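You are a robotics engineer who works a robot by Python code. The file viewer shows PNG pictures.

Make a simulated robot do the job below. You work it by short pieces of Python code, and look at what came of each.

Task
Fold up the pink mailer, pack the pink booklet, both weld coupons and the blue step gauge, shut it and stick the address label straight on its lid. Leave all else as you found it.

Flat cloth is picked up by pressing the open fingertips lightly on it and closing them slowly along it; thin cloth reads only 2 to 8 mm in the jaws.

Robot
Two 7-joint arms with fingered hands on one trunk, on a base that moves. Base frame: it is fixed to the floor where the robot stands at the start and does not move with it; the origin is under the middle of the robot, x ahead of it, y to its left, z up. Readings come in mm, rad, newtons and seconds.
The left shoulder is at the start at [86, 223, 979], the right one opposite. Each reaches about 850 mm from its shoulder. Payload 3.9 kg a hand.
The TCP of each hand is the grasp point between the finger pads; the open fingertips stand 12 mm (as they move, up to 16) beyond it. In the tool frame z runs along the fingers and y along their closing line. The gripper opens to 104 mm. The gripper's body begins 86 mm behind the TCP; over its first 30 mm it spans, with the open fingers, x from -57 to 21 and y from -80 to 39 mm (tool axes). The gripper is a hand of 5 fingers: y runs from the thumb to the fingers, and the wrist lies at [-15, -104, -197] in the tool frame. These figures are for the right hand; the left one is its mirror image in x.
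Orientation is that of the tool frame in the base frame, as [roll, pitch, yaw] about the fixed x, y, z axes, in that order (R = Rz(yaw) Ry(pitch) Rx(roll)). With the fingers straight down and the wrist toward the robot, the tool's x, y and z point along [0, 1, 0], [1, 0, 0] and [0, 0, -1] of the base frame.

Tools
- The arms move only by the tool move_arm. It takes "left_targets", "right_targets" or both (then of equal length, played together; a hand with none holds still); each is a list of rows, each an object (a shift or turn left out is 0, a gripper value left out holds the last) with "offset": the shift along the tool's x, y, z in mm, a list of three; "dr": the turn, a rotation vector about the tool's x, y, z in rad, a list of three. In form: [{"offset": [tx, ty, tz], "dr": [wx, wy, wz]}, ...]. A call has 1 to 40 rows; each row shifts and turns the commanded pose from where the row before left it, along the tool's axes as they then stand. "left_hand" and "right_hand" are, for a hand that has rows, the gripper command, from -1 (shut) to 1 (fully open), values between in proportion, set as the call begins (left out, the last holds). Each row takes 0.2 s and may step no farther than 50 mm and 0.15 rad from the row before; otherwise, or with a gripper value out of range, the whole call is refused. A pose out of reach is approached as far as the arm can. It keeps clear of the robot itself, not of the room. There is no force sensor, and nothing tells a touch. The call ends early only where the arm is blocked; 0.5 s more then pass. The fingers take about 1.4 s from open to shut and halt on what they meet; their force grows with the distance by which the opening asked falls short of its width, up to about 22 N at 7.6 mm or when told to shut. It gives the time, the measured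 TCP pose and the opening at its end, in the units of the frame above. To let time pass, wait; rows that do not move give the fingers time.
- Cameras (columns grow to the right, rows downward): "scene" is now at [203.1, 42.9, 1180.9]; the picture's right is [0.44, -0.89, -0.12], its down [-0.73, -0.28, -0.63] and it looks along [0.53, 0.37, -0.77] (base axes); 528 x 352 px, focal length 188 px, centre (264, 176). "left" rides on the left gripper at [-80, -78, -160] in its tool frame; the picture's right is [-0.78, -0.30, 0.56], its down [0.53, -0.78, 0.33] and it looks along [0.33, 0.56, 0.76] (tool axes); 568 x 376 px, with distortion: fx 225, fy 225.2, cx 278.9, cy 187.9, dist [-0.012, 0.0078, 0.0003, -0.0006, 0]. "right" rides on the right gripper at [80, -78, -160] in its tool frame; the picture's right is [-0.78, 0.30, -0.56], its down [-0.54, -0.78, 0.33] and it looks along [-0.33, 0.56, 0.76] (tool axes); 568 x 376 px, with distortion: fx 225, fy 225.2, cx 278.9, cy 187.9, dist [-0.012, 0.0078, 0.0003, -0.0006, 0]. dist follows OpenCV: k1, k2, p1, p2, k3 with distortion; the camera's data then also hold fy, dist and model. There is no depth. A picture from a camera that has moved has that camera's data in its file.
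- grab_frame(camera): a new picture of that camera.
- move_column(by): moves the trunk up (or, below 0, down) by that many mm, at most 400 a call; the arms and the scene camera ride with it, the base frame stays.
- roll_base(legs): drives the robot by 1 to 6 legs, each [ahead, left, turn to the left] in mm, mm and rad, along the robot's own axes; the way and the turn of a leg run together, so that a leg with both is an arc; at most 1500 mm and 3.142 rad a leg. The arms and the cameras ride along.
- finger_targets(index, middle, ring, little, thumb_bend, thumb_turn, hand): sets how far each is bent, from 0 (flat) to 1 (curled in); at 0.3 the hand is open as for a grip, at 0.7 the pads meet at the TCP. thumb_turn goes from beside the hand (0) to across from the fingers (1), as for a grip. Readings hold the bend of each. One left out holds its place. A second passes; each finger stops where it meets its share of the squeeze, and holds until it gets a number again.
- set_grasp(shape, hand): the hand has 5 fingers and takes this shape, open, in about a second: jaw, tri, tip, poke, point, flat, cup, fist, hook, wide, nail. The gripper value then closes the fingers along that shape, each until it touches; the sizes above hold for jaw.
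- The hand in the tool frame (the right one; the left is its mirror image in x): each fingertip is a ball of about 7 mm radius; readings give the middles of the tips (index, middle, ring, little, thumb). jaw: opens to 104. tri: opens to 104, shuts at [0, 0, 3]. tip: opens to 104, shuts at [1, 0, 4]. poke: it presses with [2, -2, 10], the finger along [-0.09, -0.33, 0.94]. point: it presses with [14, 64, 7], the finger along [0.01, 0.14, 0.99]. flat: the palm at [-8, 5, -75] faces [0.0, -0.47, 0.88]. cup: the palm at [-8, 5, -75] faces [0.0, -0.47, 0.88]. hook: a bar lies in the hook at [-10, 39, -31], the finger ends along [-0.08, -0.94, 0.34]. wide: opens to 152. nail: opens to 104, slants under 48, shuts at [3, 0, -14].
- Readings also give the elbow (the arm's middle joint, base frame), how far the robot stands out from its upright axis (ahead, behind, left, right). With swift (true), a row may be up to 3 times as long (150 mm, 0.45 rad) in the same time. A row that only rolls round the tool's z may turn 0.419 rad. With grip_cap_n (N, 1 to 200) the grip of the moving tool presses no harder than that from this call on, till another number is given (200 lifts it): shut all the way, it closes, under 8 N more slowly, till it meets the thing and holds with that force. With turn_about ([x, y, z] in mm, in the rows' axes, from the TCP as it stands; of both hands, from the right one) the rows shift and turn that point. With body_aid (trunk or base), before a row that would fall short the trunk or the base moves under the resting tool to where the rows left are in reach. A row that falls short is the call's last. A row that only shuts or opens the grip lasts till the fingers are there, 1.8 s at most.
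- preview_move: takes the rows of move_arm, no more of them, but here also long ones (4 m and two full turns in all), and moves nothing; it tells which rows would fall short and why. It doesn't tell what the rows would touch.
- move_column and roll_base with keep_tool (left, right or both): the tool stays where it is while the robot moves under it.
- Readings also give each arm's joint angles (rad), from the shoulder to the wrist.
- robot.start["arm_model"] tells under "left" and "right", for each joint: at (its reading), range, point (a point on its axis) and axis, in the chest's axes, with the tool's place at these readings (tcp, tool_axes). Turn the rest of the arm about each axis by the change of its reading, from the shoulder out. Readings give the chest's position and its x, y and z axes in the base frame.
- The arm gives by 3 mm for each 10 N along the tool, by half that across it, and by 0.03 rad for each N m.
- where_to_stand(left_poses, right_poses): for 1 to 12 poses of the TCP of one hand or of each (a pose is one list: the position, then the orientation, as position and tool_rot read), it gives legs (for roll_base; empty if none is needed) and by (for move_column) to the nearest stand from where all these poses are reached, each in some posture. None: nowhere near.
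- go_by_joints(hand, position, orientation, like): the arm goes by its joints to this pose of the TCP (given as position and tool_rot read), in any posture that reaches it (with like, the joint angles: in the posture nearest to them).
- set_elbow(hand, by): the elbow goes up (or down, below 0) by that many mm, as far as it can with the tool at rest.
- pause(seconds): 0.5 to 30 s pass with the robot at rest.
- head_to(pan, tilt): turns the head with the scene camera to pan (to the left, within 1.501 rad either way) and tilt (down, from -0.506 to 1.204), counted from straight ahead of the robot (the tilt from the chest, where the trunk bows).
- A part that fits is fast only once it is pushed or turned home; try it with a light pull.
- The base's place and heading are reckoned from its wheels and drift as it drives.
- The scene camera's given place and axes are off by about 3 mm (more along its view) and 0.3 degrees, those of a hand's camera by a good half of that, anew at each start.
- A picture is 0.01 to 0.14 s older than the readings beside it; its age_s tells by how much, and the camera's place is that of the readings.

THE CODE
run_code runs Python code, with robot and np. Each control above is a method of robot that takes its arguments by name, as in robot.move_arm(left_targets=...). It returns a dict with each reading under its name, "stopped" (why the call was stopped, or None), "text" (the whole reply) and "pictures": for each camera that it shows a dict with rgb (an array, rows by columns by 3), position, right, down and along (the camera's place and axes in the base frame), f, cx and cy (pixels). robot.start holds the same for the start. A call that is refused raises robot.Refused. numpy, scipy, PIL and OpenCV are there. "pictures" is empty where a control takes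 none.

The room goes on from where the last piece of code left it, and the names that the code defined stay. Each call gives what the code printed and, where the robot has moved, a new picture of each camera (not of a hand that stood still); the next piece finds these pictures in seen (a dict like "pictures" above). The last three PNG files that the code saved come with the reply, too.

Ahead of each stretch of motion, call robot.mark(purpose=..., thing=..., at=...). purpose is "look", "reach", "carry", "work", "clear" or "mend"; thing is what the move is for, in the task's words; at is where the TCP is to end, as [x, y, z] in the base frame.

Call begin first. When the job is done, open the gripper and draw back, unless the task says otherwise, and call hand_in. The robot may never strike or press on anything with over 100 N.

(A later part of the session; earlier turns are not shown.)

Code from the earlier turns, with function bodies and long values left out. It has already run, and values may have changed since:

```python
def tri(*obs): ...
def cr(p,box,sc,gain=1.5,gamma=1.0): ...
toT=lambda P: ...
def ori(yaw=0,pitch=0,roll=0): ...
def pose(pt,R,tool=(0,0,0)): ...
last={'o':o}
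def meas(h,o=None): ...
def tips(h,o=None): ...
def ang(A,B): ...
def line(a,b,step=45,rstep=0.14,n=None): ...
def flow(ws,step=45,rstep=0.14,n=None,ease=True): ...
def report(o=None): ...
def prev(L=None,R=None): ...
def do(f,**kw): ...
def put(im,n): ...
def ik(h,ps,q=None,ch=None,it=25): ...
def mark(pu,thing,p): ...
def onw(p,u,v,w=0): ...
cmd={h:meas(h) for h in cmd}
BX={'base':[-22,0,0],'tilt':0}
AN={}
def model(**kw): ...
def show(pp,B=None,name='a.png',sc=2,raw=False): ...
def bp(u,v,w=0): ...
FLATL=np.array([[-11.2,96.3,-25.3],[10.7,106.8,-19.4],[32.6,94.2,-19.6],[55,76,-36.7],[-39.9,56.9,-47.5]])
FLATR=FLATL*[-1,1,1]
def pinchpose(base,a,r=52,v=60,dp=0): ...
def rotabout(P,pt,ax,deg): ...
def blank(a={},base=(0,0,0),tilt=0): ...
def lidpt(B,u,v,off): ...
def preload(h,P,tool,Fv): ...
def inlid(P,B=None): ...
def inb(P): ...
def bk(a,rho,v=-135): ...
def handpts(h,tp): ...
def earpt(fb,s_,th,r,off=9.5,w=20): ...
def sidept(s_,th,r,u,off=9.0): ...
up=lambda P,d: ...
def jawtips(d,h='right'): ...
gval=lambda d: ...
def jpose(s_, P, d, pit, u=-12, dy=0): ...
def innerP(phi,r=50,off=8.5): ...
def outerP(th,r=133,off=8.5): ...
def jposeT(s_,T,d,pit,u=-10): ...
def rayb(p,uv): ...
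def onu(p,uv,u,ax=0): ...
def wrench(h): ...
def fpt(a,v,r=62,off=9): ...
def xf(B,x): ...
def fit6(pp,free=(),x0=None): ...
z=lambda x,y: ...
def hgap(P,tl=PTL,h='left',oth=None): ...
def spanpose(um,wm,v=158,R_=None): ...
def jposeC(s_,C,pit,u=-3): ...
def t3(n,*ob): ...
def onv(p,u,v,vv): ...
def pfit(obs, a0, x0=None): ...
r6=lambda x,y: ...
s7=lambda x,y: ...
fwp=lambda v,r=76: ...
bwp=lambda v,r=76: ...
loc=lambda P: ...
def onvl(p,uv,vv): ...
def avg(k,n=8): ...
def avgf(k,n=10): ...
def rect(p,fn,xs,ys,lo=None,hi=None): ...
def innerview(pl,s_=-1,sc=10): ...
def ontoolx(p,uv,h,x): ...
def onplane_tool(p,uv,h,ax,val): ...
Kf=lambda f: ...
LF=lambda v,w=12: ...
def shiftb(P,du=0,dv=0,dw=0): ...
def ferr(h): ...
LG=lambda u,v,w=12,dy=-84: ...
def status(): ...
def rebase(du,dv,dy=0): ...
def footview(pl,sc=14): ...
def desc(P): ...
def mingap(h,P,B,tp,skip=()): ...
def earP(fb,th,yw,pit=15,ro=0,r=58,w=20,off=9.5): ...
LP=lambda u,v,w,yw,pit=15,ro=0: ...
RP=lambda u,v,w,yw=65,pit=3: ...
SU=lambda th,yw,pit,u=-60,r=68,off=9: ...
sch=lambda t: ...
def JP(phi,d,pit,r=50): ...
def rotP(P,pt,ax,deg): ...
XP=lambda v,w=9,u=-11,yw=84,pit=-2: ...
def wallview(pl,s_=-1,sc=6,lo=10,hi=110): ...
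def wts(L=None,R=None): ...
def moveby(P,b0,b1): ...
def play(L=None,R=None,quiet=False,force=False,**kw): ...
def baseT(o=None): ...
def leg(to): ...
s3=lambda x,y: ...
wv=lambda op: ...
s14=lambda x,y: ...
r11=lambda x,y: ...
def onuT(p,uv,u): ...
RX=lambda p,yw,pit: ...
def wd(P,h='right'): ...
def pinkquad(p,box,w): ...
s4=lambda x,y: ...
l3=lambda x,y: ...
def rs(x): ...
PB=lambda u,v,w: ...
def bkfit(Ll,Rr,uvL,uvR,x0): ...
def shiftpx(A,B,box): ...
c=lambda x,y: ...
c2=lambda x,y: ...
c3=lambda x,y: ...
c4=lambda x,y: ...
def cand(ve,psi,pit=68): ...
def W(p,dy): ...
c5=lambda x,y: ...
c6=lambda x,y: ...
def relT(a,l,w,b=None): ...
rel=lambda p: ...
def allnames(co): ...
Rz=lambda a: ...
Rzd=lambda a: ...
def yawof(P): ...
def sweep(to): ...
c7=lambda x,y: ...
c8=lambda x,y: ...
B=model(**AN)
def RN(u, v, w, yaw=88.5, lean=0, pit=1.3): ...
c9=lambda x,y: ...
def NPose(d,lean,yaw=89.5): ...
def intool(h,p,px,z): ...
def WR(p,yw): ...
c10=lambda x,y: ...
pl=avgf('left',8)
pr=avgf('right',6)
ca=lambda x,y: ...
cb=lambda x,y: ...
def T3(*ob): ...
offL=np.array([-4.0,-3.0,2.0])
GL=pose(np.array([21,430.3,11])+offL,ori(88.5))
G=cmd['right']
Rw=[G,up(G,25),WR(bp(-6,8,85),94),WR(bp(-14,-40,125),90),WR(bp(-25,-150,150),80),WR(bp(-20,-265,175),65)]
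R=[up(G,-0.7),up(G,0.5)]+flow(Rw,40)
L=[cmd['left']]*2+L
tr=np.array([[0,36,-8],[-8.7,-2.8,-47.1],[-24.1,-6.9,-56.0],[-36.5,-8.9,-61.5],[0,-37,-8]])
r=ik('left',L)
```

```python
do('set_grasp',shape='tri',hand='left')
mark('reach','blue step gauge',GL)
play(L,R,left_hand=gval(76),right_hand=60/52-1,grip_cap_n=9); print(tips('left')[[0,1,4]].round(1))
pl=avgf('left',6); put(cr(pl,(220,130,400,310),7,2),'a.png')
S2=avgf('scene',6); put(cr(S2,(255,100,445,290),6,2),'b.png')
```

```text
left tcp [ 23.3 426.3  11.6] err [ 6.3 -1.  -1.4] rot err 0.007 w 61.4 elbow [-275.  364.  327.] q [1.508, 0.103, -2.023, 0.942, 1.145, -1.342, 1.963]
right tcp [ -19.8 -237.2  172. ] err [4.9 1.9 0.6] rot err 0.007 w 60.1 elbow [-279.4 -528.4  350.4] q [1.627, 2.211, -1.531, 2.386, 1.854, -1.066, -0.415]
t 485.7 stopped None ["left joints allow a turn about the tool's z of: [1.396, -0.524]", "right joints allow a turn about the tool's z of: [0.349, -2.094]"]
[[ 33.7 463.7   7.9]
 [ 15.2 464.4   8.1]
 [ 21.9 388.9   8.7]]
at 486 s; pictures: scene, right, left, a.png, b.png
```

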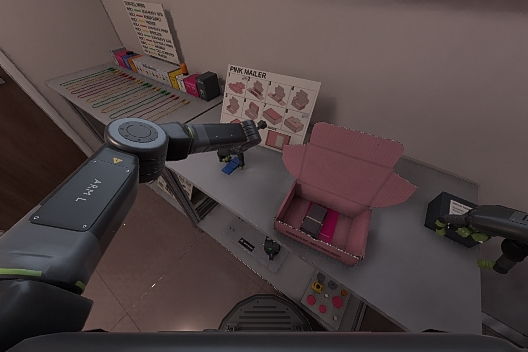

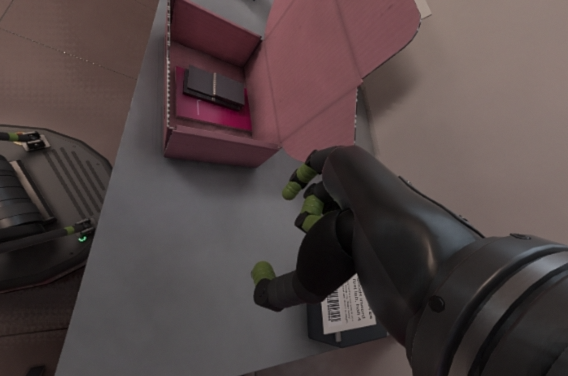

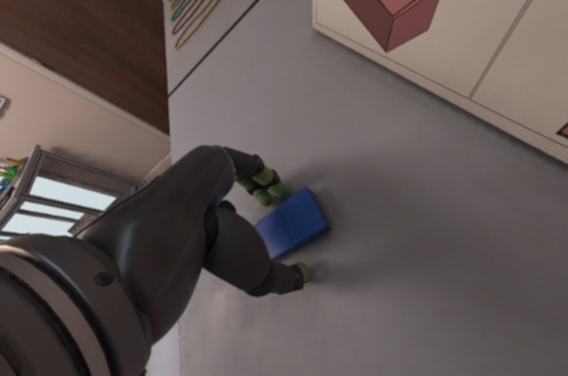

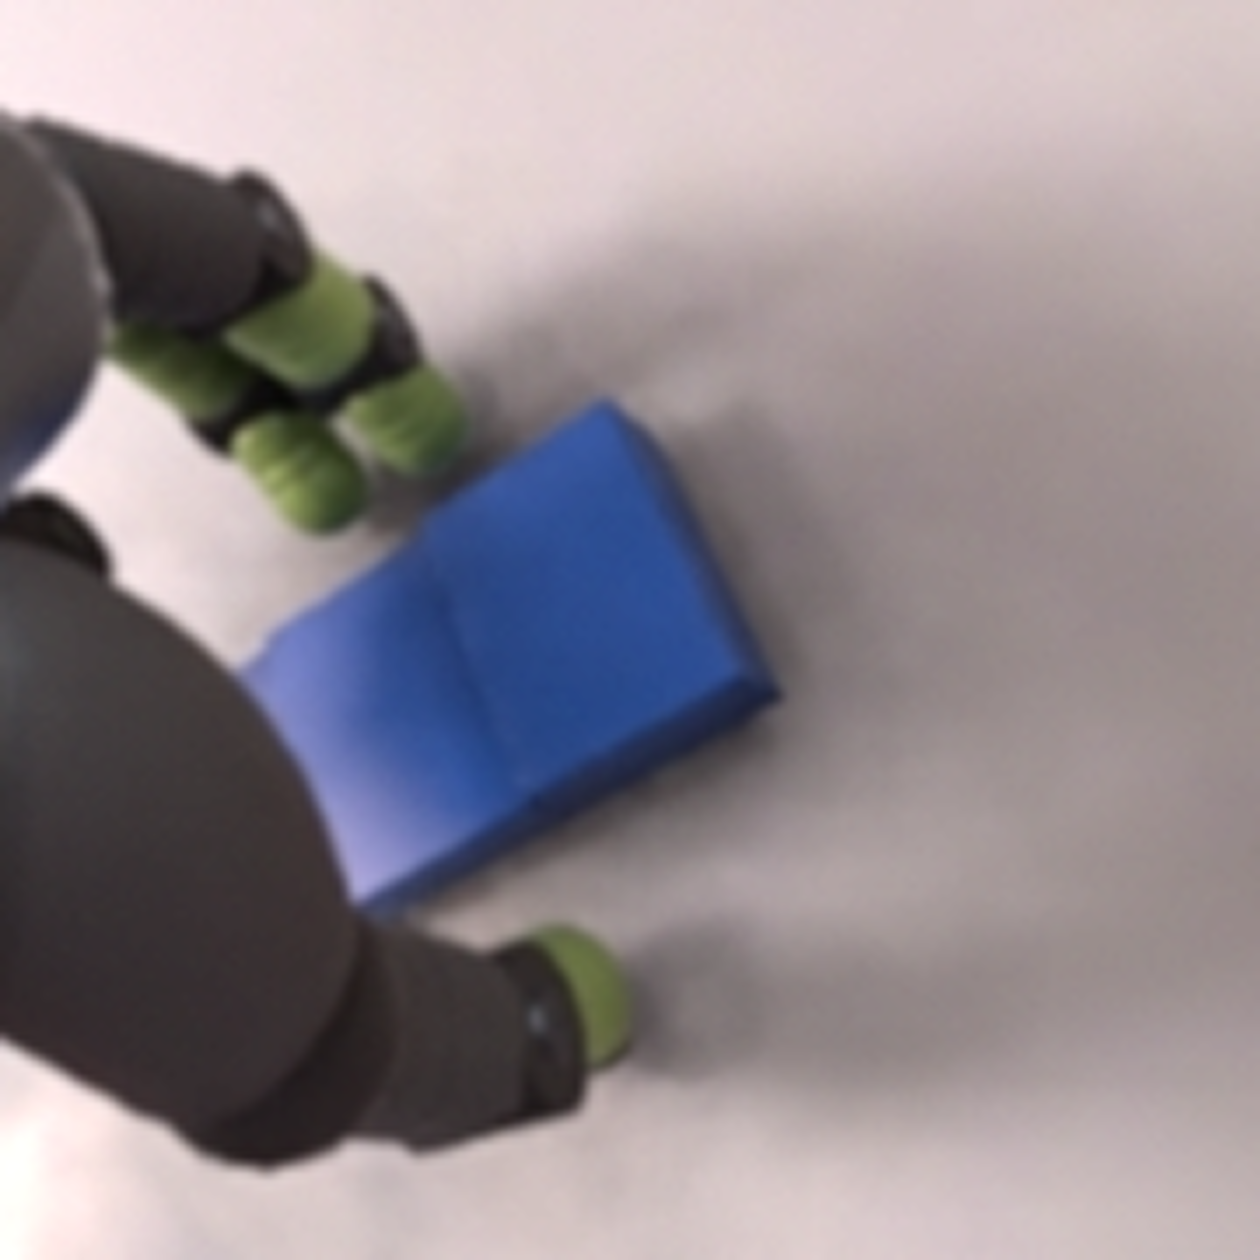

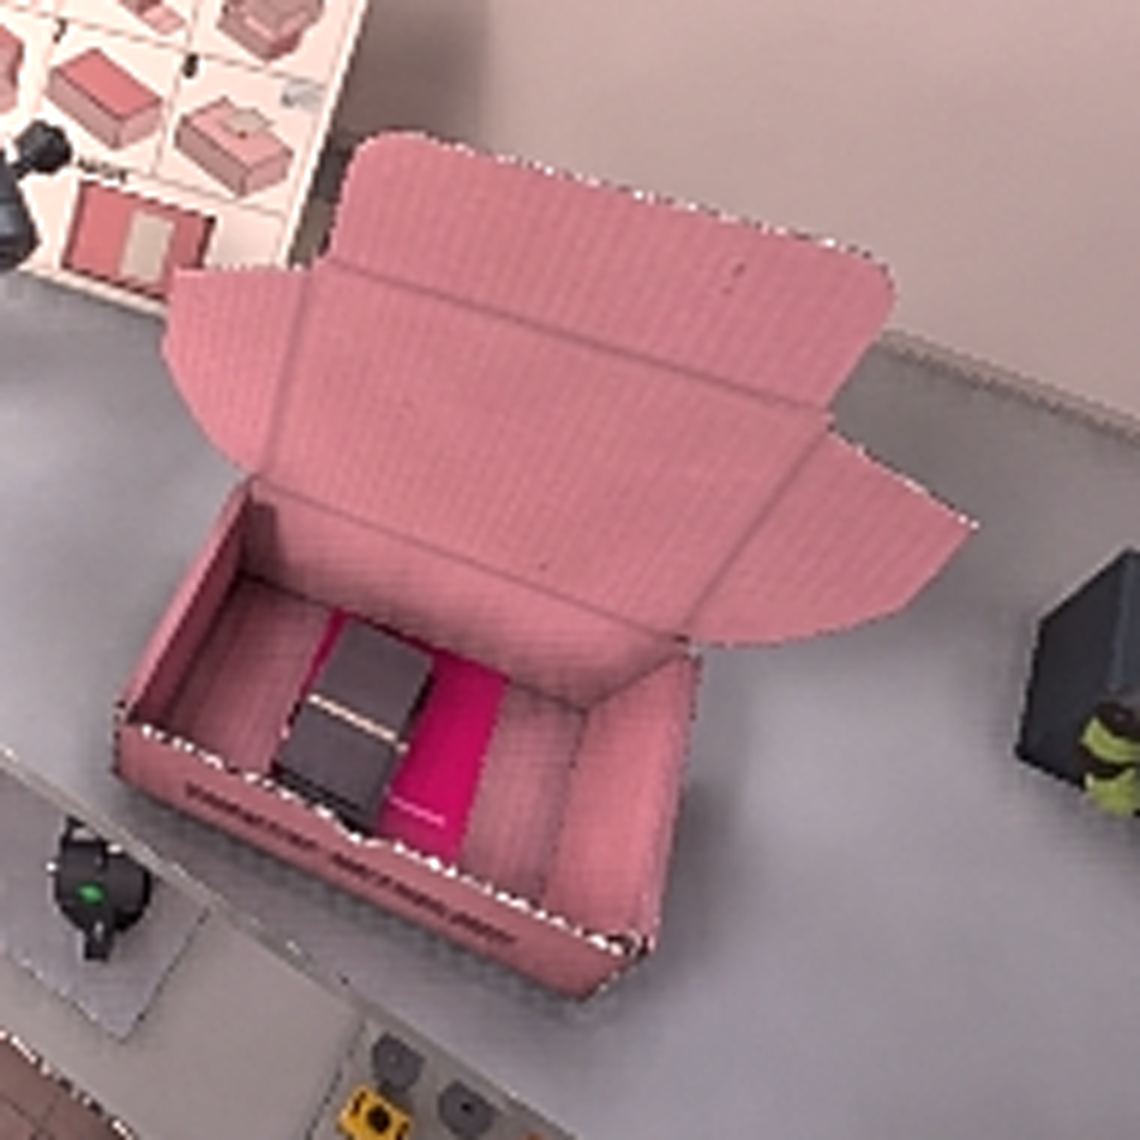

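```python
G0=cmd['left']; G=(G0[0]+[-1.5,4.3,-3.6],G0[1])
play([G],None,quiet=True); print(tips('left')[[0,1,4]].round(1))
mark('carry','blue step gauge',pose(bp(20,15,34),ori(6)))
play([G]*5,None,left_hand=-1,grip_cap_n=9); print(tips('left')[[0,1,4]].round(1))
pl0=avgf('left',4)
if 33<last['o']['left_width']<42:
    play([(G[0]+np.array(d),G[1]) for d in ((0,0,4),(-1,-1,10),(-4,-4,18),(-7,-8,24),(-7,-8,24))],None); print(tips('left')[[0,1,4]].round(1))
pl=avgf('left',4); put(cr(pl0,(220,130,400,310),5,2),'a.png'); put(cr(pl,(220,130,400,310),5,2),'b.png')
```

```text
[[ 31.5 469.3   5. ]
 [ 13.7 469.1   4.1]
 [ 19.7 394.6   5.6]]
left tcp [ 21.4 431.9   9.7] err [5.9 0.3 0.3] rot err 0.009 w 36.1 elbow [-275.2  369.7  319.7] q [1.518, 0.12, -2.018, 0.963, 1.136, -1.351, 1.965]
right tcp [ -20.1 -237.1  172.1] err [4.5 1.9 0.7] rot err 0.007 w 60.1 elbow [-280.1 -529.7  343.2] q [1.635, 2.211, -1.504, 2.386, 1.871, -1.091, -0.408]
t 488.0 stopped None ["left joints allow a turn about the tool's z of: [1.396, -0.524]"]
[[ 31.5 455.4   5.5]
 [ 13.3 457.1   6.2]
 [ 20.7 402.9   7.1]]
left tcp [ 12.7 423.8  31. ] err [ 4.2  0.2 -2.4] rot err 0.007 w 34.4 elbow [-284.5  377.6  336.9] q [1.567, 0.159, -1.997, 1.068, 1.143, -1.403, 1.995]
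right tcp [ -19.7 -237.1  172. ] err [5.  1.9 0.6] rot err 0.007 w 60.1 elbow [-280.1 -529.7  343.2] q [1.635, 2.211, -1.504, 2.386, 1.871, -1.091, -0.408]
t 489.4 stopped None ["left joints allow a turn about the tool's z of: [1.396, -0.524]"]
[[ 22.4 446.5  27.4]
 [  4.3 448.5  27.4]
 [ 12.2 396.8  28. ]]
at 489 s; pictures: scene, left, a.png, b.png
```

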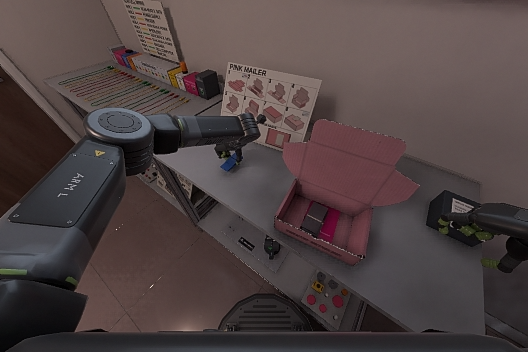

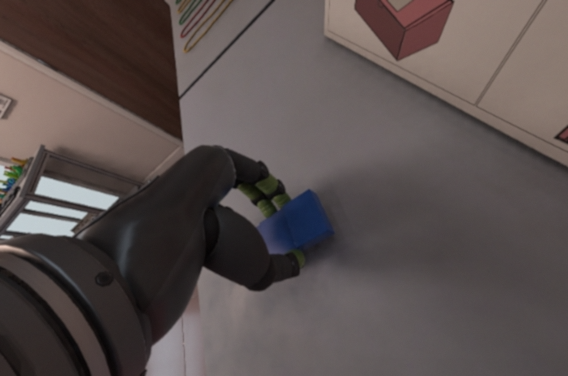

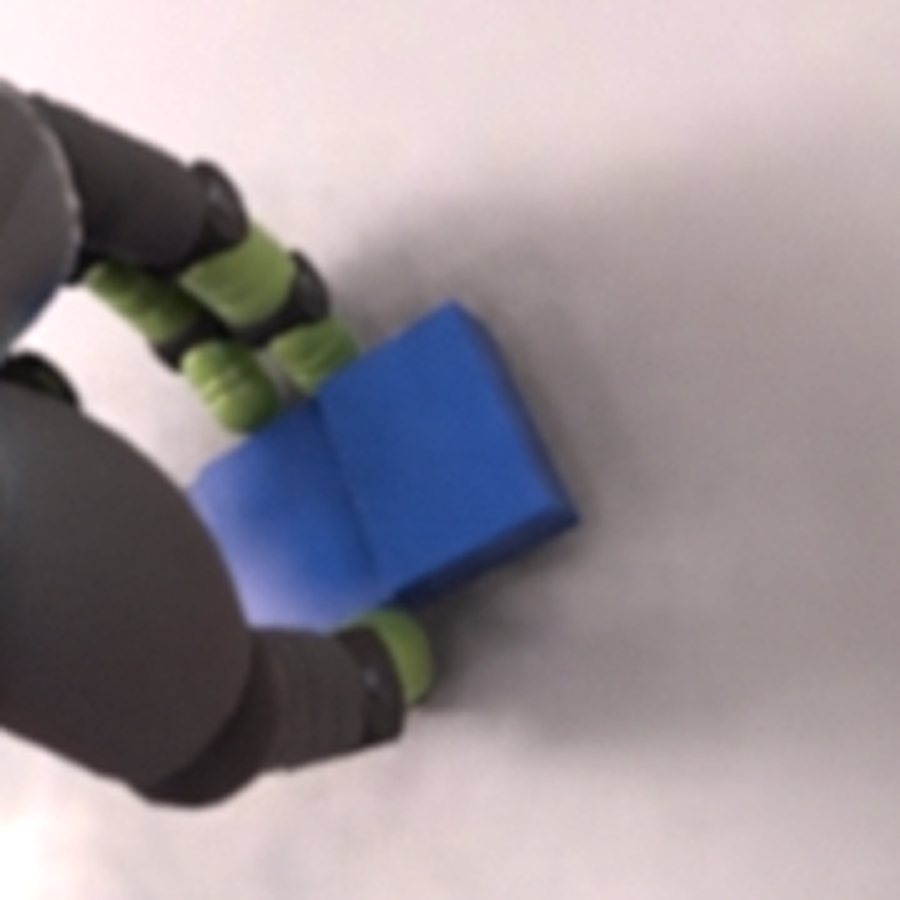

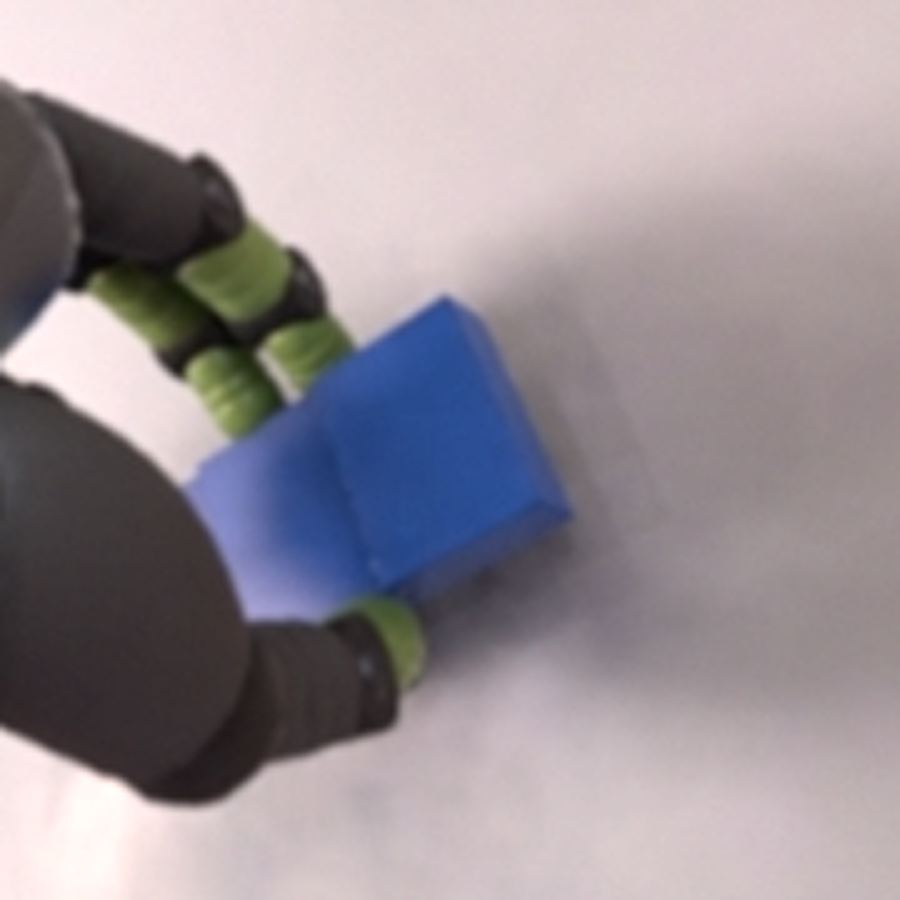

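```python
offL=np.array([-4.5,-1.0,2.0])
def WL_(p,yw): return pose(np.array(p,float)+offL,ori(yw))
L=flow([cmd['left'],WL_((-15,375,36),70),WL_((-45,310,42),48)],24)
print(len(L)); play(L,None); print(last['o']['left_fingertips'],last['o']['left_bend'])
pl=avgf('left',4); put(cr(pl,(220,130,400,310),5,2),'a.png')
```

```text
8
left tcp [-45.8 307.9  41.9] err [ 3.7 -1.1 -2.1] rot err 0.008 w 34.4 elbow [-332.4  422.5  377.1] q [1.684, 0.349, -2.066, 1.777, 0.888, -1.232, 1.918]
right tcp [ -20.  -237.3  172.1] err [4.7 1.7 0.7] rot err 0.007 w 60.1 elbow [-278.8 -531.2  341.1] q [1.634, 2.211, -1.515, 2.386, 1.866, -1.082, -0.412]
t 491.6 stopped None ["left joints allow a turn about the tool's z of: [1.047, -1.92]"]
[[-9.0, 23.0, 3.6], [9.1, 24.4, 3.5], [25.7, -4.8, -66.3], [36.9, -4.8, -71.1], [-0.4, -27.0, 3.1]] [0.58, 0.57, 1.0, 1.0, 0.55, 1.0]
at 492 s; pictures: scene, left, a.png
```

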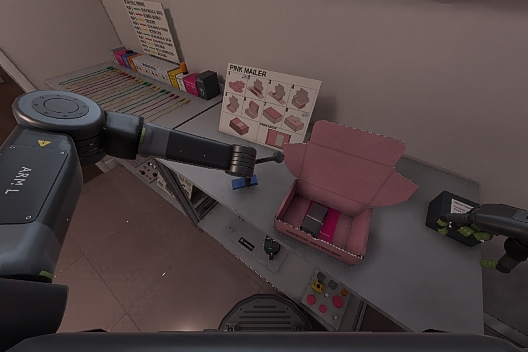

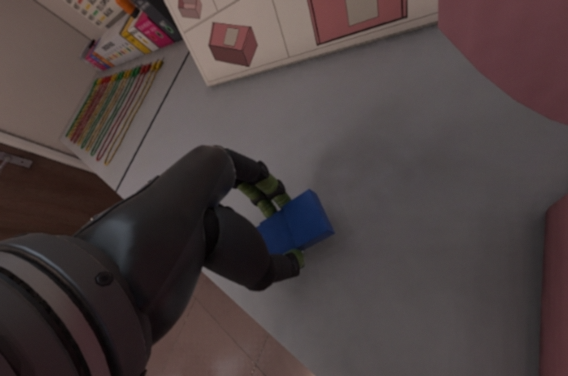

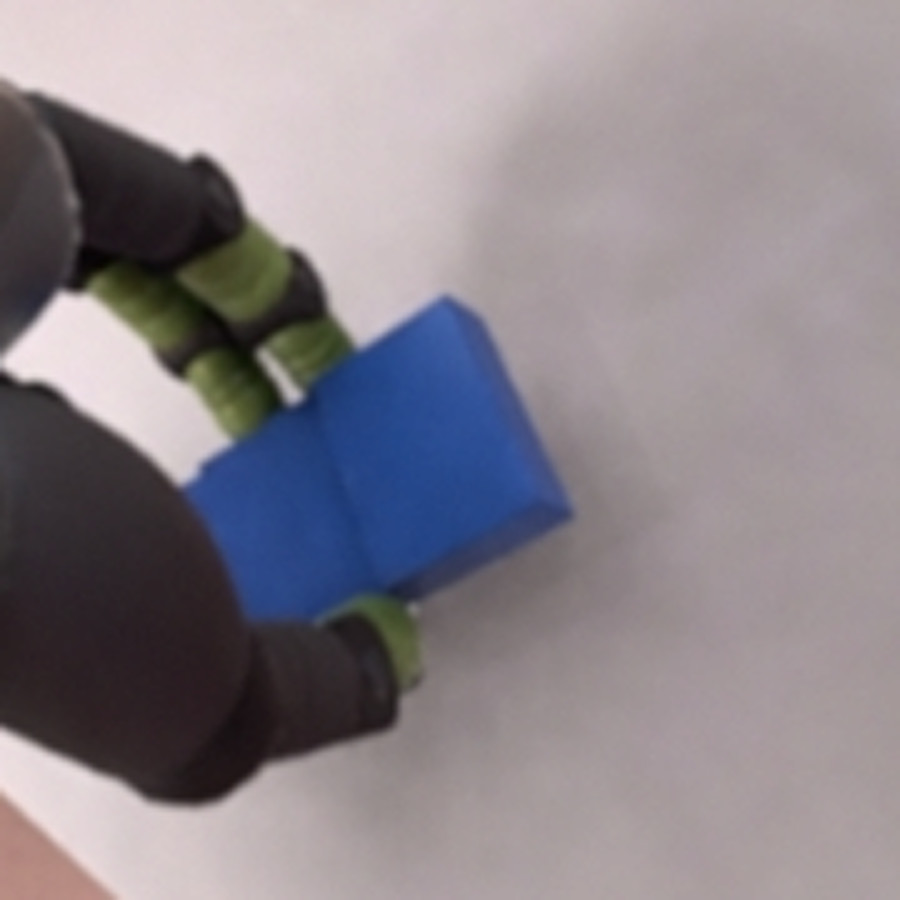

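```python
import inspect
print(AN,BX)
print(offL)
p=avgf('scene',3)
show({'scene':p},model(**AN),'s.png',2)
```

```text
{'f': 86, 'fl': 0, 'b': np.float64(86.56372577707795), 'lid': np.float64(-0.5516460883384409), 'ebR': 90, 'efR': 90, 'oR': 90, 'iR': 180, 'ebL': 88, 'efL': 88, 'oL': 90, 'iL': 180} {'base': [np.float64(-33.49728857802235), np.float64(27.80554733231016), np.float64(5.960506053276502)], 'tilt': 0}
[-4.5 -1.   2. ]
at 492 s; pictures: s.png
```

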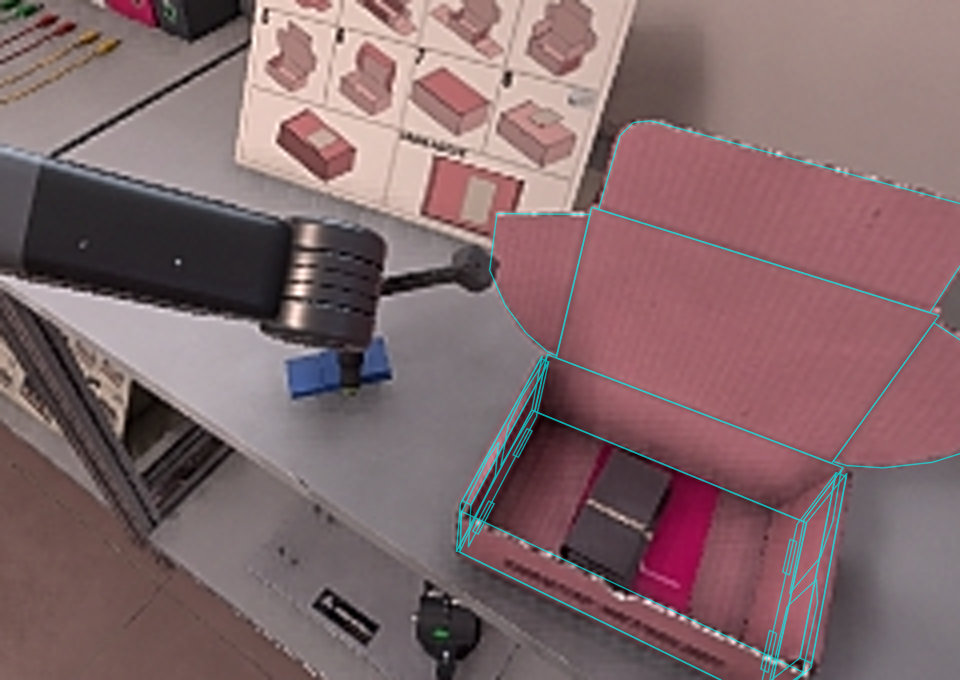

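```python
B=model()
tpL=np.array(last['o']['left_fingertips'])
print(tpL.round(1), meas('left')[0].round(1), cmd['left'][0].round(1))
ws=[cmd['left'],WL_([-52,295,95],44),WL_(bp(-8,200,120),34),WL_(bp(0,110,120),18),WL_(bp(12,30,112),7),WL_(bp(19,15,80),6),WL_(bp(20,15,48),6)]
path=flow(ws,step=32,rstep=0.1)
for P in path:
    Pm=(P[0]-offL,P[1])
    print(inb(Pm[0]).round(0),round(yawof(P[1]) if callable(yawof) else 0),mingap('left',Pm,B,tpL),round(wd(P,'left')))
prev(L=path)
```

```text
[[ -9.   23.    3.6]
 [  9.1  24.4   3.5]
 [ 25.7  -4.8 -66.3]
 [ 36.9  -4.8 -71.1]
 [ -0.4 -27.    3.1]] [-45.8 307.9  41.9] [-49.5 309.   44. ]
Traceback (most recent call last):
  File "code299", line 8, in <module>
    print(inb(Pm[0]).round(0),round(yawof(P[1]) if callable(yawof) else 0),mingap('left',Pm,B,tpL),round(wd(P,'left')))
                                    ~~~~~^^^^^^
  File "code274", line 7, in yawof
    def yawof(P): return np.degrees(np.arctan2(P[1][1,1],P[1][0,1]))
                                               ~~~~^^^^^
IndexError: too many indices for array: array is 1-dimensional, but 2 were indexed
at 492 s; pictures: none, as the robot has not moved
```

```python
for P in path:
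    Pm=(P[0]-offL,P[1])
    print(inb(Pm[0]).round(0),round(yawof(P)),mingap('left',Pm,B,tpL),round(wd(P,'left')))
prev(L=path)
```

```text
[ 16. 280.  62.] 47 (53, 'table-i3') 418
[ 11. 272.  89.] 45 (80, 'table-i3') 406
[  5. 257. 104.] 42 (93, 'wL-palm') 395
[ -2. 230. 115.] 38 (75, 'wL-i1') 382
[ -8. 200. 120.] 34 (59, 'wL-i1') 374
[ -8. 172. 120.] 29 (50, 'wL-i1') 373
[ -5. 144. 120.] 24 (36, 'oL-t2') 377
[ -1. 116. 120.] 19 (33, 'wL-m1') 384
[  3.  86. 119.] 15 (29, 'wL-m1') 392
[  7.  55. 117.] 11 (23, 'lid-m1') 403
[ 12.  31. 112.] 7 (17, 'lid-m1') 414
[18. 17. 91.] 6 (9, 'lid-m1') 427
[20. 15. 63.] 6 (5, 'lid-m1') 435
[20. 15. 48.] 6 (4, 'lid-m1') 438
every row is in reach
left fingertips at the last pose, as now bent (base frame): [[493.0, 180.0, 929.0], [485.0, 197.0, 929.0], [452.0, 199.0, 999.0], [446.0, 209.0, 1004.0], [444.0, 166.0, 930.0]]
at 492 s; pictures: scene
```

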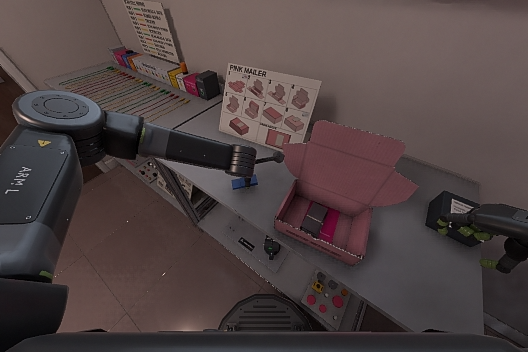

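```python
ws=[cmd['left'],WL_([-52,295,95],44),WL_(bp(-8,200,120),34),WL_(bp(-2,110,120),18),WL_(bp(8,30,112),7),WL_(bp(15,15,80),6),WL_(bp(17,15,50),6)]
path=flow(ws,step=32,rstep=0.1)
mark('carry','blue step gauge',WL_(bp(17,15,35),6))
play(L=path)
print(inb(meas('left')[0]).round(1),inb(tips('left')).round(1))
p=avgf('scene',4);pl=avgf('left',4)
put(cr(p,(270,160,390,270),7,1.8),'s.png')
put(cr(pl,(120,60,460,330),3,1.6),'l.png')
```

```text
left tcp [-18.5  45.1  52.6] err [4.2 1.6 0.6] rot err 0.012 w 33.1 elbow [-247.8  324.6  315.2] q [1.501, -0.042, -1.803, 1.749, 0.784, -1.243, 1.506]
right tcp [ -20.3 -237.5  172.2] err [4.4 1.5 0.8] rot err 0.007 w 60.1 elbow [-277.5 -527.5  339.4] q [1.63, 2.211, -1.485, 2.388, 1.88, -1.096, -0.403]
t 495.3 stopped None ["left joints allow a turn about the tool's z of: [2.443, -1.222]"]
[16.7 15.6 52.6] [[ 39.7   6.5  49.2]
 [ 40.1  23.7  48. ]
 [ 11.7  42.1 118.6]
 [ 11.7  53.3 123.3]
 [-10.3  15.2  49.4]]
at 495 s; pictures: scene, left, s.png, l.png
```

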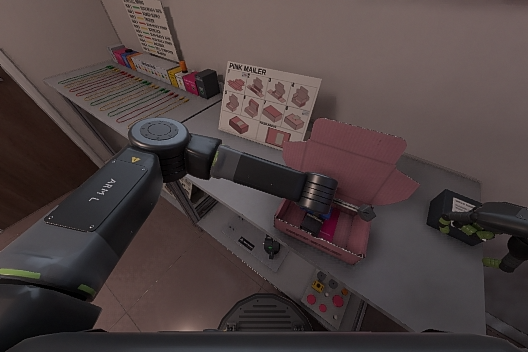

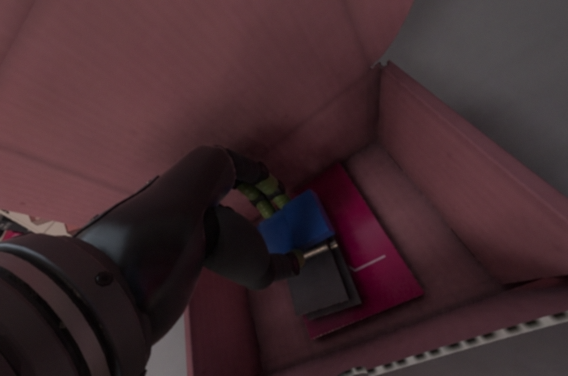

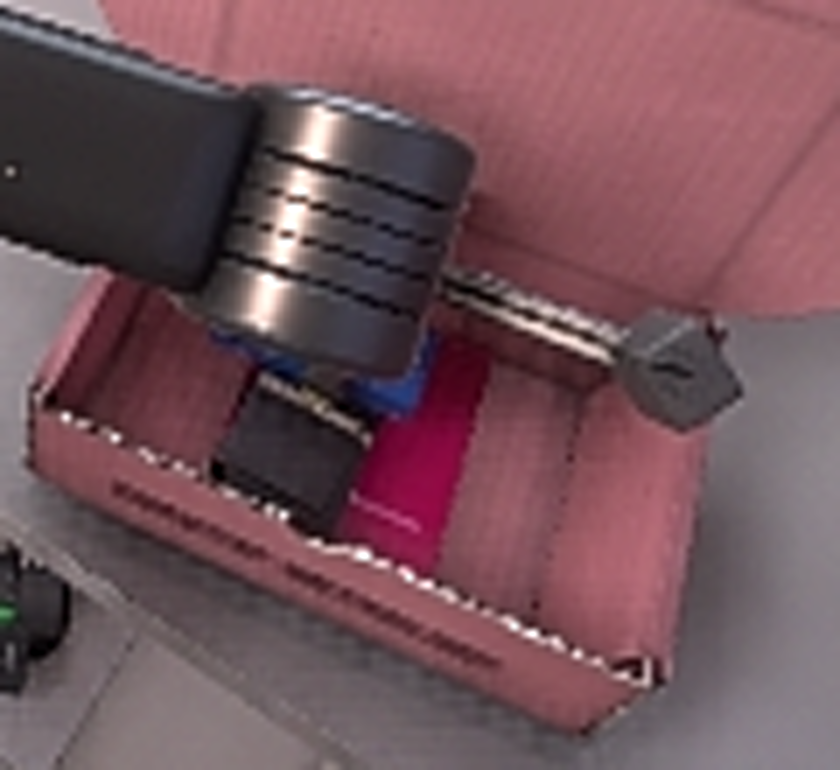

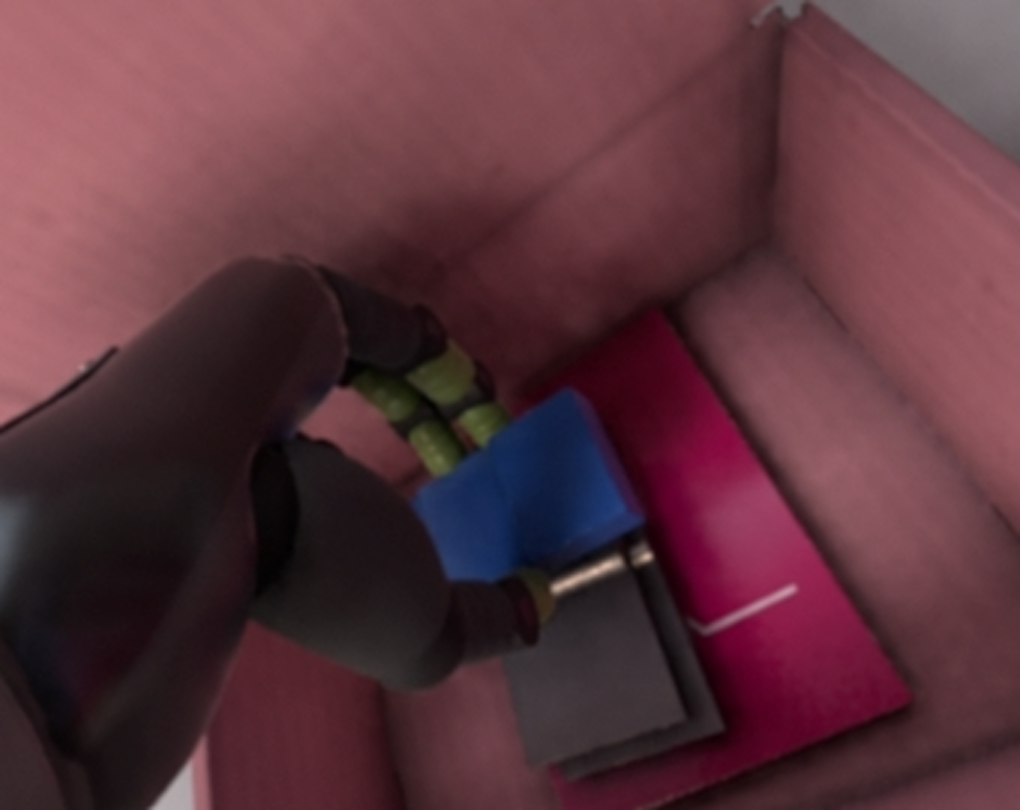

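```python
P=shiftb(cmd['left'],[2,0,-17.5]) if shiftb.__code__.co_argcount==2 else shiftb(cmd['left'],2,0,-17.5)
print(inb(P[0]-offL))
play(L=line(cmd['left'],P,n=3))
print(inb(meas('left')[0]).round(1),inb(tips('left')).round(1))
pl=avgf('left',4)
put(cr(pl,(200,150,420,350),4,1.8),'l.png')
```

```text
[19.  15.  32.5]
left tcp [-16.6  43.2  39. ] err [ 4.  -0.5  4.5] rot err 0.013 w 33.2 elbow [-254.1  322.8  280.5] q [1.388, -0.033, -1.752, 1.724, 0.698, -1.283, 1.447]
right tcp [ -21.9 -236.9  173.4] err [2.7 2.2 2. ] rot err 0.007 w 60.1 elbow [-278.2 -530.9  340.9] q [1.63, 2.211, -1.491, 2.388, 1.878, -1.091, -0.405]
t 496.3 stopped None ["left joints allow a turn about the tool's z of: [2.443, -1.047]"]
[18.4 13.5 39. ] [[ 41.4   4.5  35.7]
 [ 41.7  21.7  34.5]
 [ 13.   39.9 105. ]
 [ 12.9  51.2 109.7]
 [ -8.6  13.1  35.7]]
at 496 s; pictures: scene, left, l.png
```

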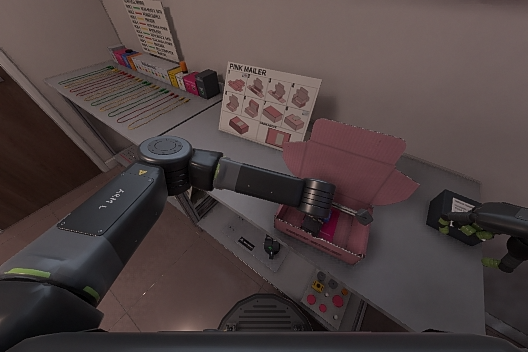

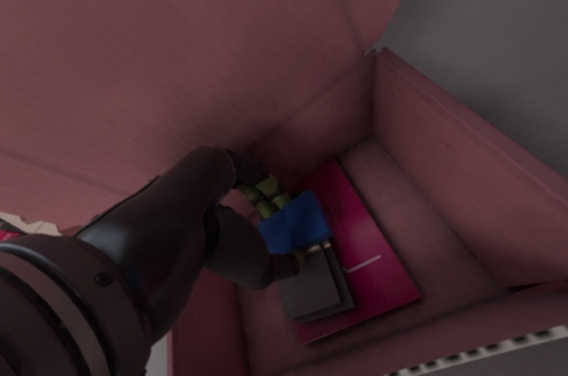

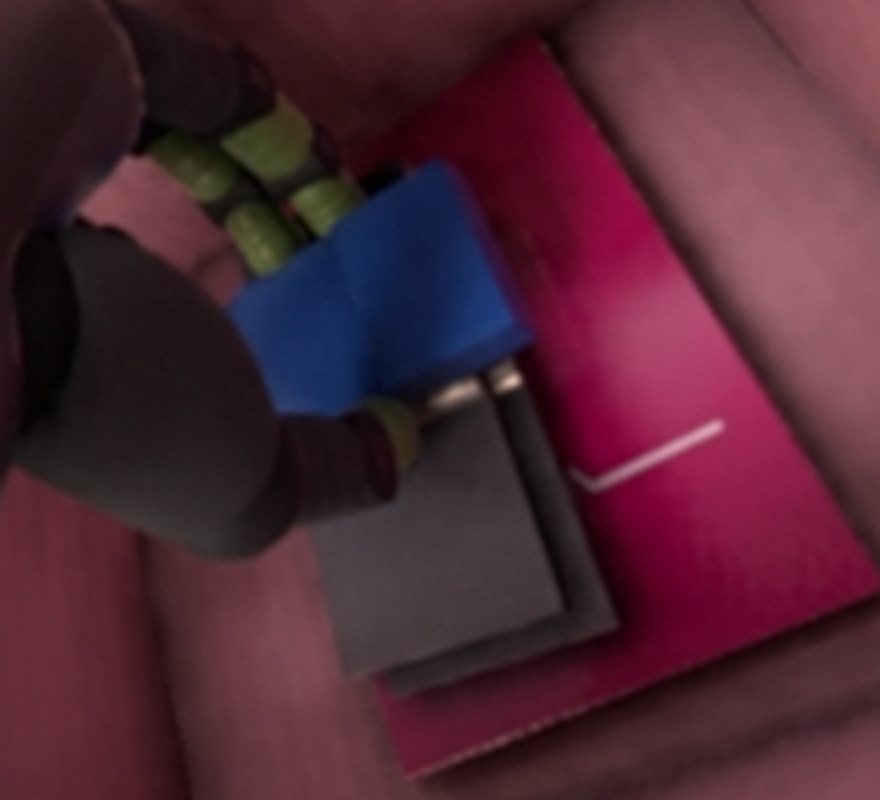

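```python
def px(x,y): return 200+x/4,150+y/4
for nm,(x,y),w in [('top near-right',(565,610),27),('top near-left',(352,675),27),('low near-right',(617,627),18),('gauge top right-near',(530,325),41),('gauge top right-far',(440,160),41),('gauge bottom right-near',(535,345),28)]:
    print(nm,inb(onw(pl,*px(x,y),w)).round(1))
print(gval(62),gval(64), last['o']['left_opening'] if 'left_opening' in last['o'] else [k for k in last['o']])
```

```text
top near-right [-48.6  -2.2  27. ]
top near-left [-44.8  44.1  27. ]
low near-right [-53.5  -6.9  18. ]
gauge top right-near [ -5.  -22.4  41. ]
gauge top right-far [ 35.7 -20.3  41. ]
gauge bottom right-near [ -4.4 -18.2  28. ]
-0.09615384615384615 -0.05769230769230771 ['stopped', 'text', 'time_s', 'left_position', 'left_tool_rot', 'left_width', 'left_shape', 'left_bend', 'left_fingertips', 'left_joint angles', 'left_elbow', 'right_position', 'right_tool_rot', 'right_width', 'right_shape', 'right_bend', 'right_fingertips', 'right_joint angles', 'right_elbow', "left joints allow a turn about the tool's z of", 'trunk travel left (down, up)', 'robot x, y, heading', 'stands out', 'chest position', 'chest axes', 'head pan, tilt', 'pictures']
at 496 s; pictures: none, as the robot has not moved
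```

```python
Pup=WL_(bp(-30,60,150),10)
mark('clear','blue step gauge',Pup)
P0=cmd['left']
play(L=[shiftb(P0,[0,0,1.5]) if shiftb.__code__.co_argcount==2 else shiftb(P0,0,0,1.5)]*3,left_hand=gval(65),quiet=True)
print(last['o']['left_width'],inb(tips('left')).round(1))
ws=[cmd['left'],WL_(bp(16,15,58),6),WL_(bp(2,22,105),6),Pup]
play(L=flow(ws,step=35))
p=avgf('scene',4);pl=avgf('left',4)
put(cr(p,(270,160,390,270),7,1.8),'s.png')
put(cr(pl,(120,60,460,330),3,1.6),'l.png')
```

```text
47.6 [[ 50.2   2.6  34.7]
 [ 48.9  21.7  34.5]
 [ 10.7  38.4 102.1]
 [ 11.7  50.6 107.8]
 [-15.5  12.   35.1]]
left tcp [-69.6  85.8 151. ] err [ 4.5  2.4 -1. ] rot err 0.013 w 49.7 elbow [-277.9  368.3  324.8] q [1.494, 0.134, -1.508, 2.032, 0.874, -1.562, 1.436]
right tcp [ -20.1 -236.9  171.9] err [4.5 2.1 0.5] rot err 0.010 w 60.1 elbow [-277.4 -527.8  340.8] q [1.628, 2.211, -1.503, 2.386, 1.873, -1.084, -0.41]
t 499.0 stopped None ["left joints allow a turn about the tool's z of: [4.014, -1.745]"]
at 499 s; pictures: scene, left, s.png, l.png
```

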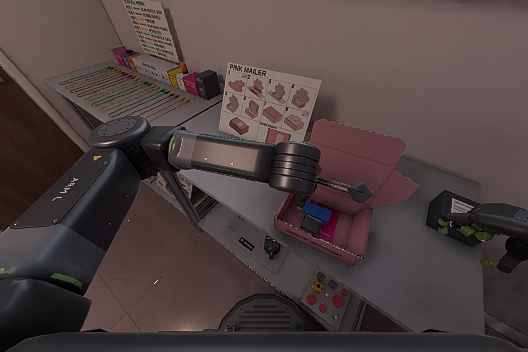

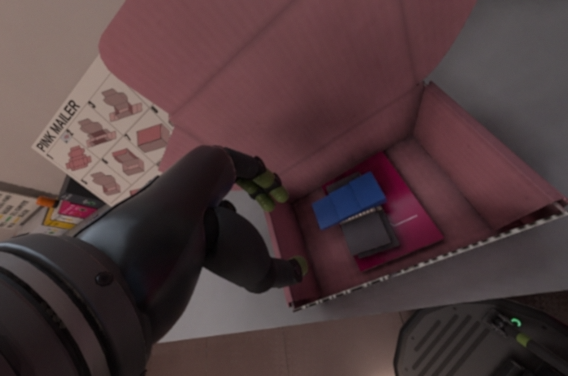

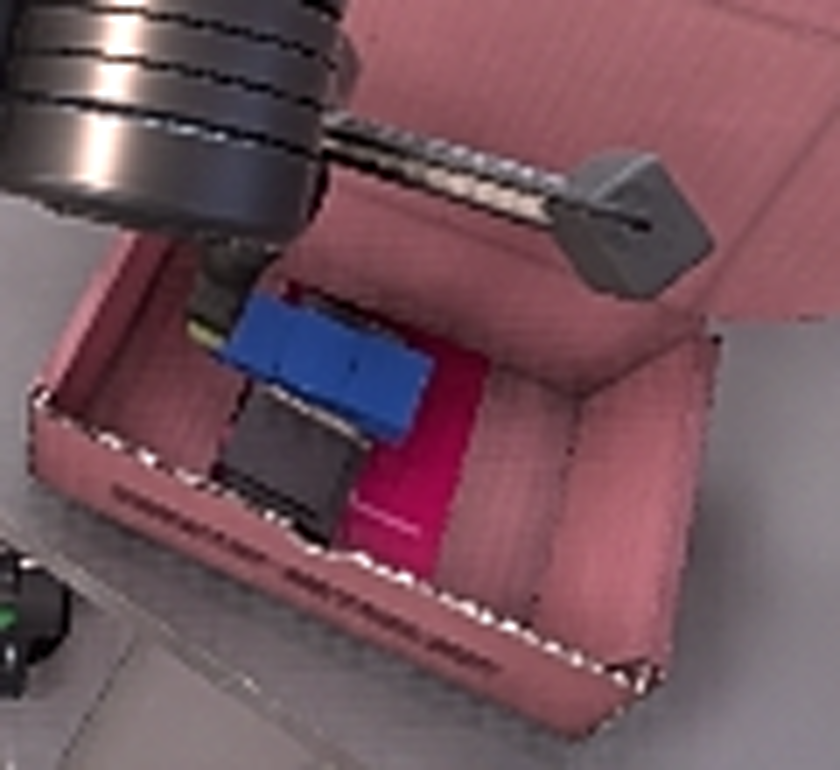

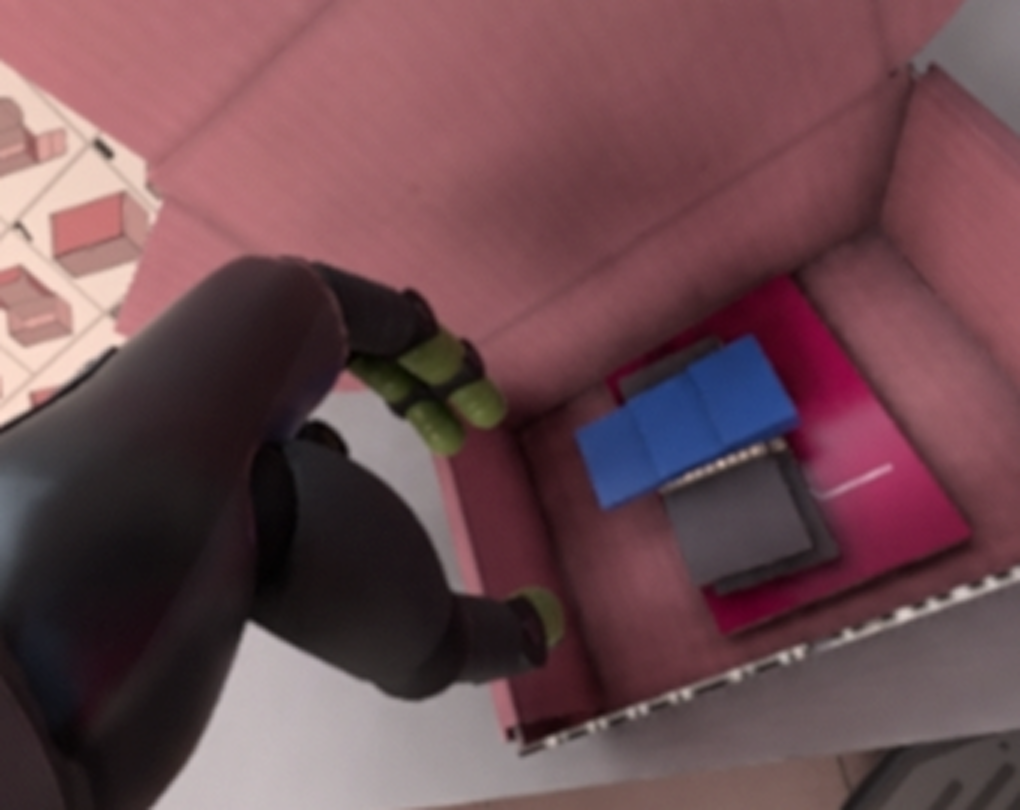

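```python
sweep((-520,-25,6))
print(last['o']['trunk travel left (down, up)'],last['o']['stands out'])
B=model()
for k in('lid','tuck','wR'): print(k,inb(B[k]).round(0).tolist())
```

```text
[-94.9  34.3  -0.5]
0 [-420.  -24.] 34.0 {'L': [-70.0, 86.0, 151.0], 'R': [-20.0, -237.0, 172.0], 'Ri': [-4.0, -203.0, 176.0], 'eL': [-278.0, 368.0, 325.0], 'eR': [-277.0, -528.0, 341.0]}
20 [-440.  -29.] 29.0 {'L': [-80.0, 47.0, 151.0], 'R': [-63.0, -279.0, 172.0], 'Ri': [-44.0, -248.0, 176.0], 'eL': [-260.0, 348.0, 325.0], 'eR': [-348.0, -543.0, 341.0]}
40 [-460.  -31.] 23.0 {'L': [-95.0, 9.0, 151.0], 'R': [-109.0, -317.0, 172.0], 'Ri': [-87.0, -288.0, 176.0], 'eL': [-243.0, 327.0, 325.0], 'eR': [-419.0, -552.0, 341.0]}
60 [-480.  -31.] 17.0 {'L': [-113.0, -28.0, 151.0], 'R': [-160.0, -351.0, 172.0], 'Ri': [-135.0, -323.0, 176.0], 'eL': [-229.0, 303.0, 325.0], 'eR': [-491.0, -554.0, 341.0]}
80 [-500.  -29.] 12.0 {'L': [-134.0, -62.0, 151.0], 'R': [-213.0, -379.0, 172.0], 'Ri': [-185.0, -354.0, 176.0], 'eL': [-218.0, 279.0, 325.0], 'eR': [-562.0, -548.0, 341.0]}
100 [-520.  -25.] 6.0 {'L': [-159.0, -94.0, 151.0], 'R': [-269.0, -402.0, 172.0], 'Ri': [-239.0, -380.0, 176.0], 'eL': [-208.0, 253.0, 325.0], 'eR': [-633.0, -536.0, 341.0]}
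[-346.0, 45.0] [417.0, 337.0, 308.0, 563.0]
lid [[82.0, -109.0, 76.0], [93.0, -109.0, 227.0], [93.0, 109.0, 227.0], [82.0, 109.0, 76.0]]
tuck [[93.0, -104.0, 227.0], [97.0, -102.0, 284.0], [97.0, -96.0, 295.0], [98.0, -86.0, 299.0], [98.0, 86.0, 299.0], [97.0, 96.0, 295.0], [97.0, 102.0, 284.0], [93.0, 104.0, 227.0]]
wR [[82.0, -109.0, 78.0], [82.0, -118.0, 79.0], [83.0, -138.0, 90.0], [85.0, -160.0, 112.0], [87.0, -177.0, 142.0], [91.0, -177.0, 197.0], [92.0, -109.0, 221.0]]
at 499 s; pictures: none, as the robot has not moved
```

```python
to=(-520,-25,6)
mark('reach','pink mailer lid',meas('right'))
m0={h:meas(h) for h in cmd}
o=do('roll_base',legs=[leg(to)],keep_tool='both')
print(o['stopped'],o['text'][:300])
print(baseT())
for h in cmd: print(h,m0[h][0].round(1),meas(h)[0].round(1),ang(m0[h][1],meas(h)[1]))
o2=robot.preview_move(left_targets=[{'offset':[0,0,0]}],right_targets=[{'offset':[0,0,0]}]);print(o2['text'])
report()
```

```text
None time_s: 503.5
left_position: [405.5, 201.7, 1033.8]
left_tool_rot: [-3.137, 0.008, 2.111]
left_width: 49.7
left_shape: tri
left_bend: [0.5, 0.51, 0.95, 0.96, 0.52, 1.0]
left_fingertips: [[-9.9, 32.0, 3.6], [8.5, 31.4, 4.3], [24.6, -7.0, -54.7], [37.1, -7.9, -61.9], [-0.3, -31.9, 4.0]]
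left_joint ang
[-514.2  -23.4    6.2]
left [-69.6  85.8 151. ] [-66.6  88.  150.6] 0.010754123127707356
right [ -20.1 -236.9  171.9] [ -15.2 -235.4  171.2] 0.008166083674993802
every row is in reach
left fingertips at the last pose, as now bent (base frame): [[436.0, 208.0, 1029.0], [428.0, 223.0, 1029.0], [385.0, 218.0, 1088.0], [378.0, 227.0, 1095.0], [376.0, 182.0, 1030.0]]
right fingertips at the last pose, as now bent (base frame): [[571.0, -45.0, 1059.0], [576.0, -85.0, 1102.0], [593.0, -89.0, 1110.0], [604.0, -91.0, 1117.0], [566.0, -120.0, 1062.0]]
left tcp [-66.6  88.  150.6] err [ 7.5  4.7 -1.4] rot err 0.009 w 49.7 elbow [-254.1  375.7  323.8] q [1.464, 0.529, -1.47, 2.009, 0.857, -1.609, 1.499]
right tcp [ -15.2 -235.4  171.2] err [ 9.5  3.6 -0.2] rot err 0.009 w 60.1 elbow [-285.6 -509.7  348.6] q [1.525, 1.11, -1.45, 1.705, 1.845, -1.089, -0.492]
t 503.5 stopped None []
at 504 s; pictures: scene, right
```

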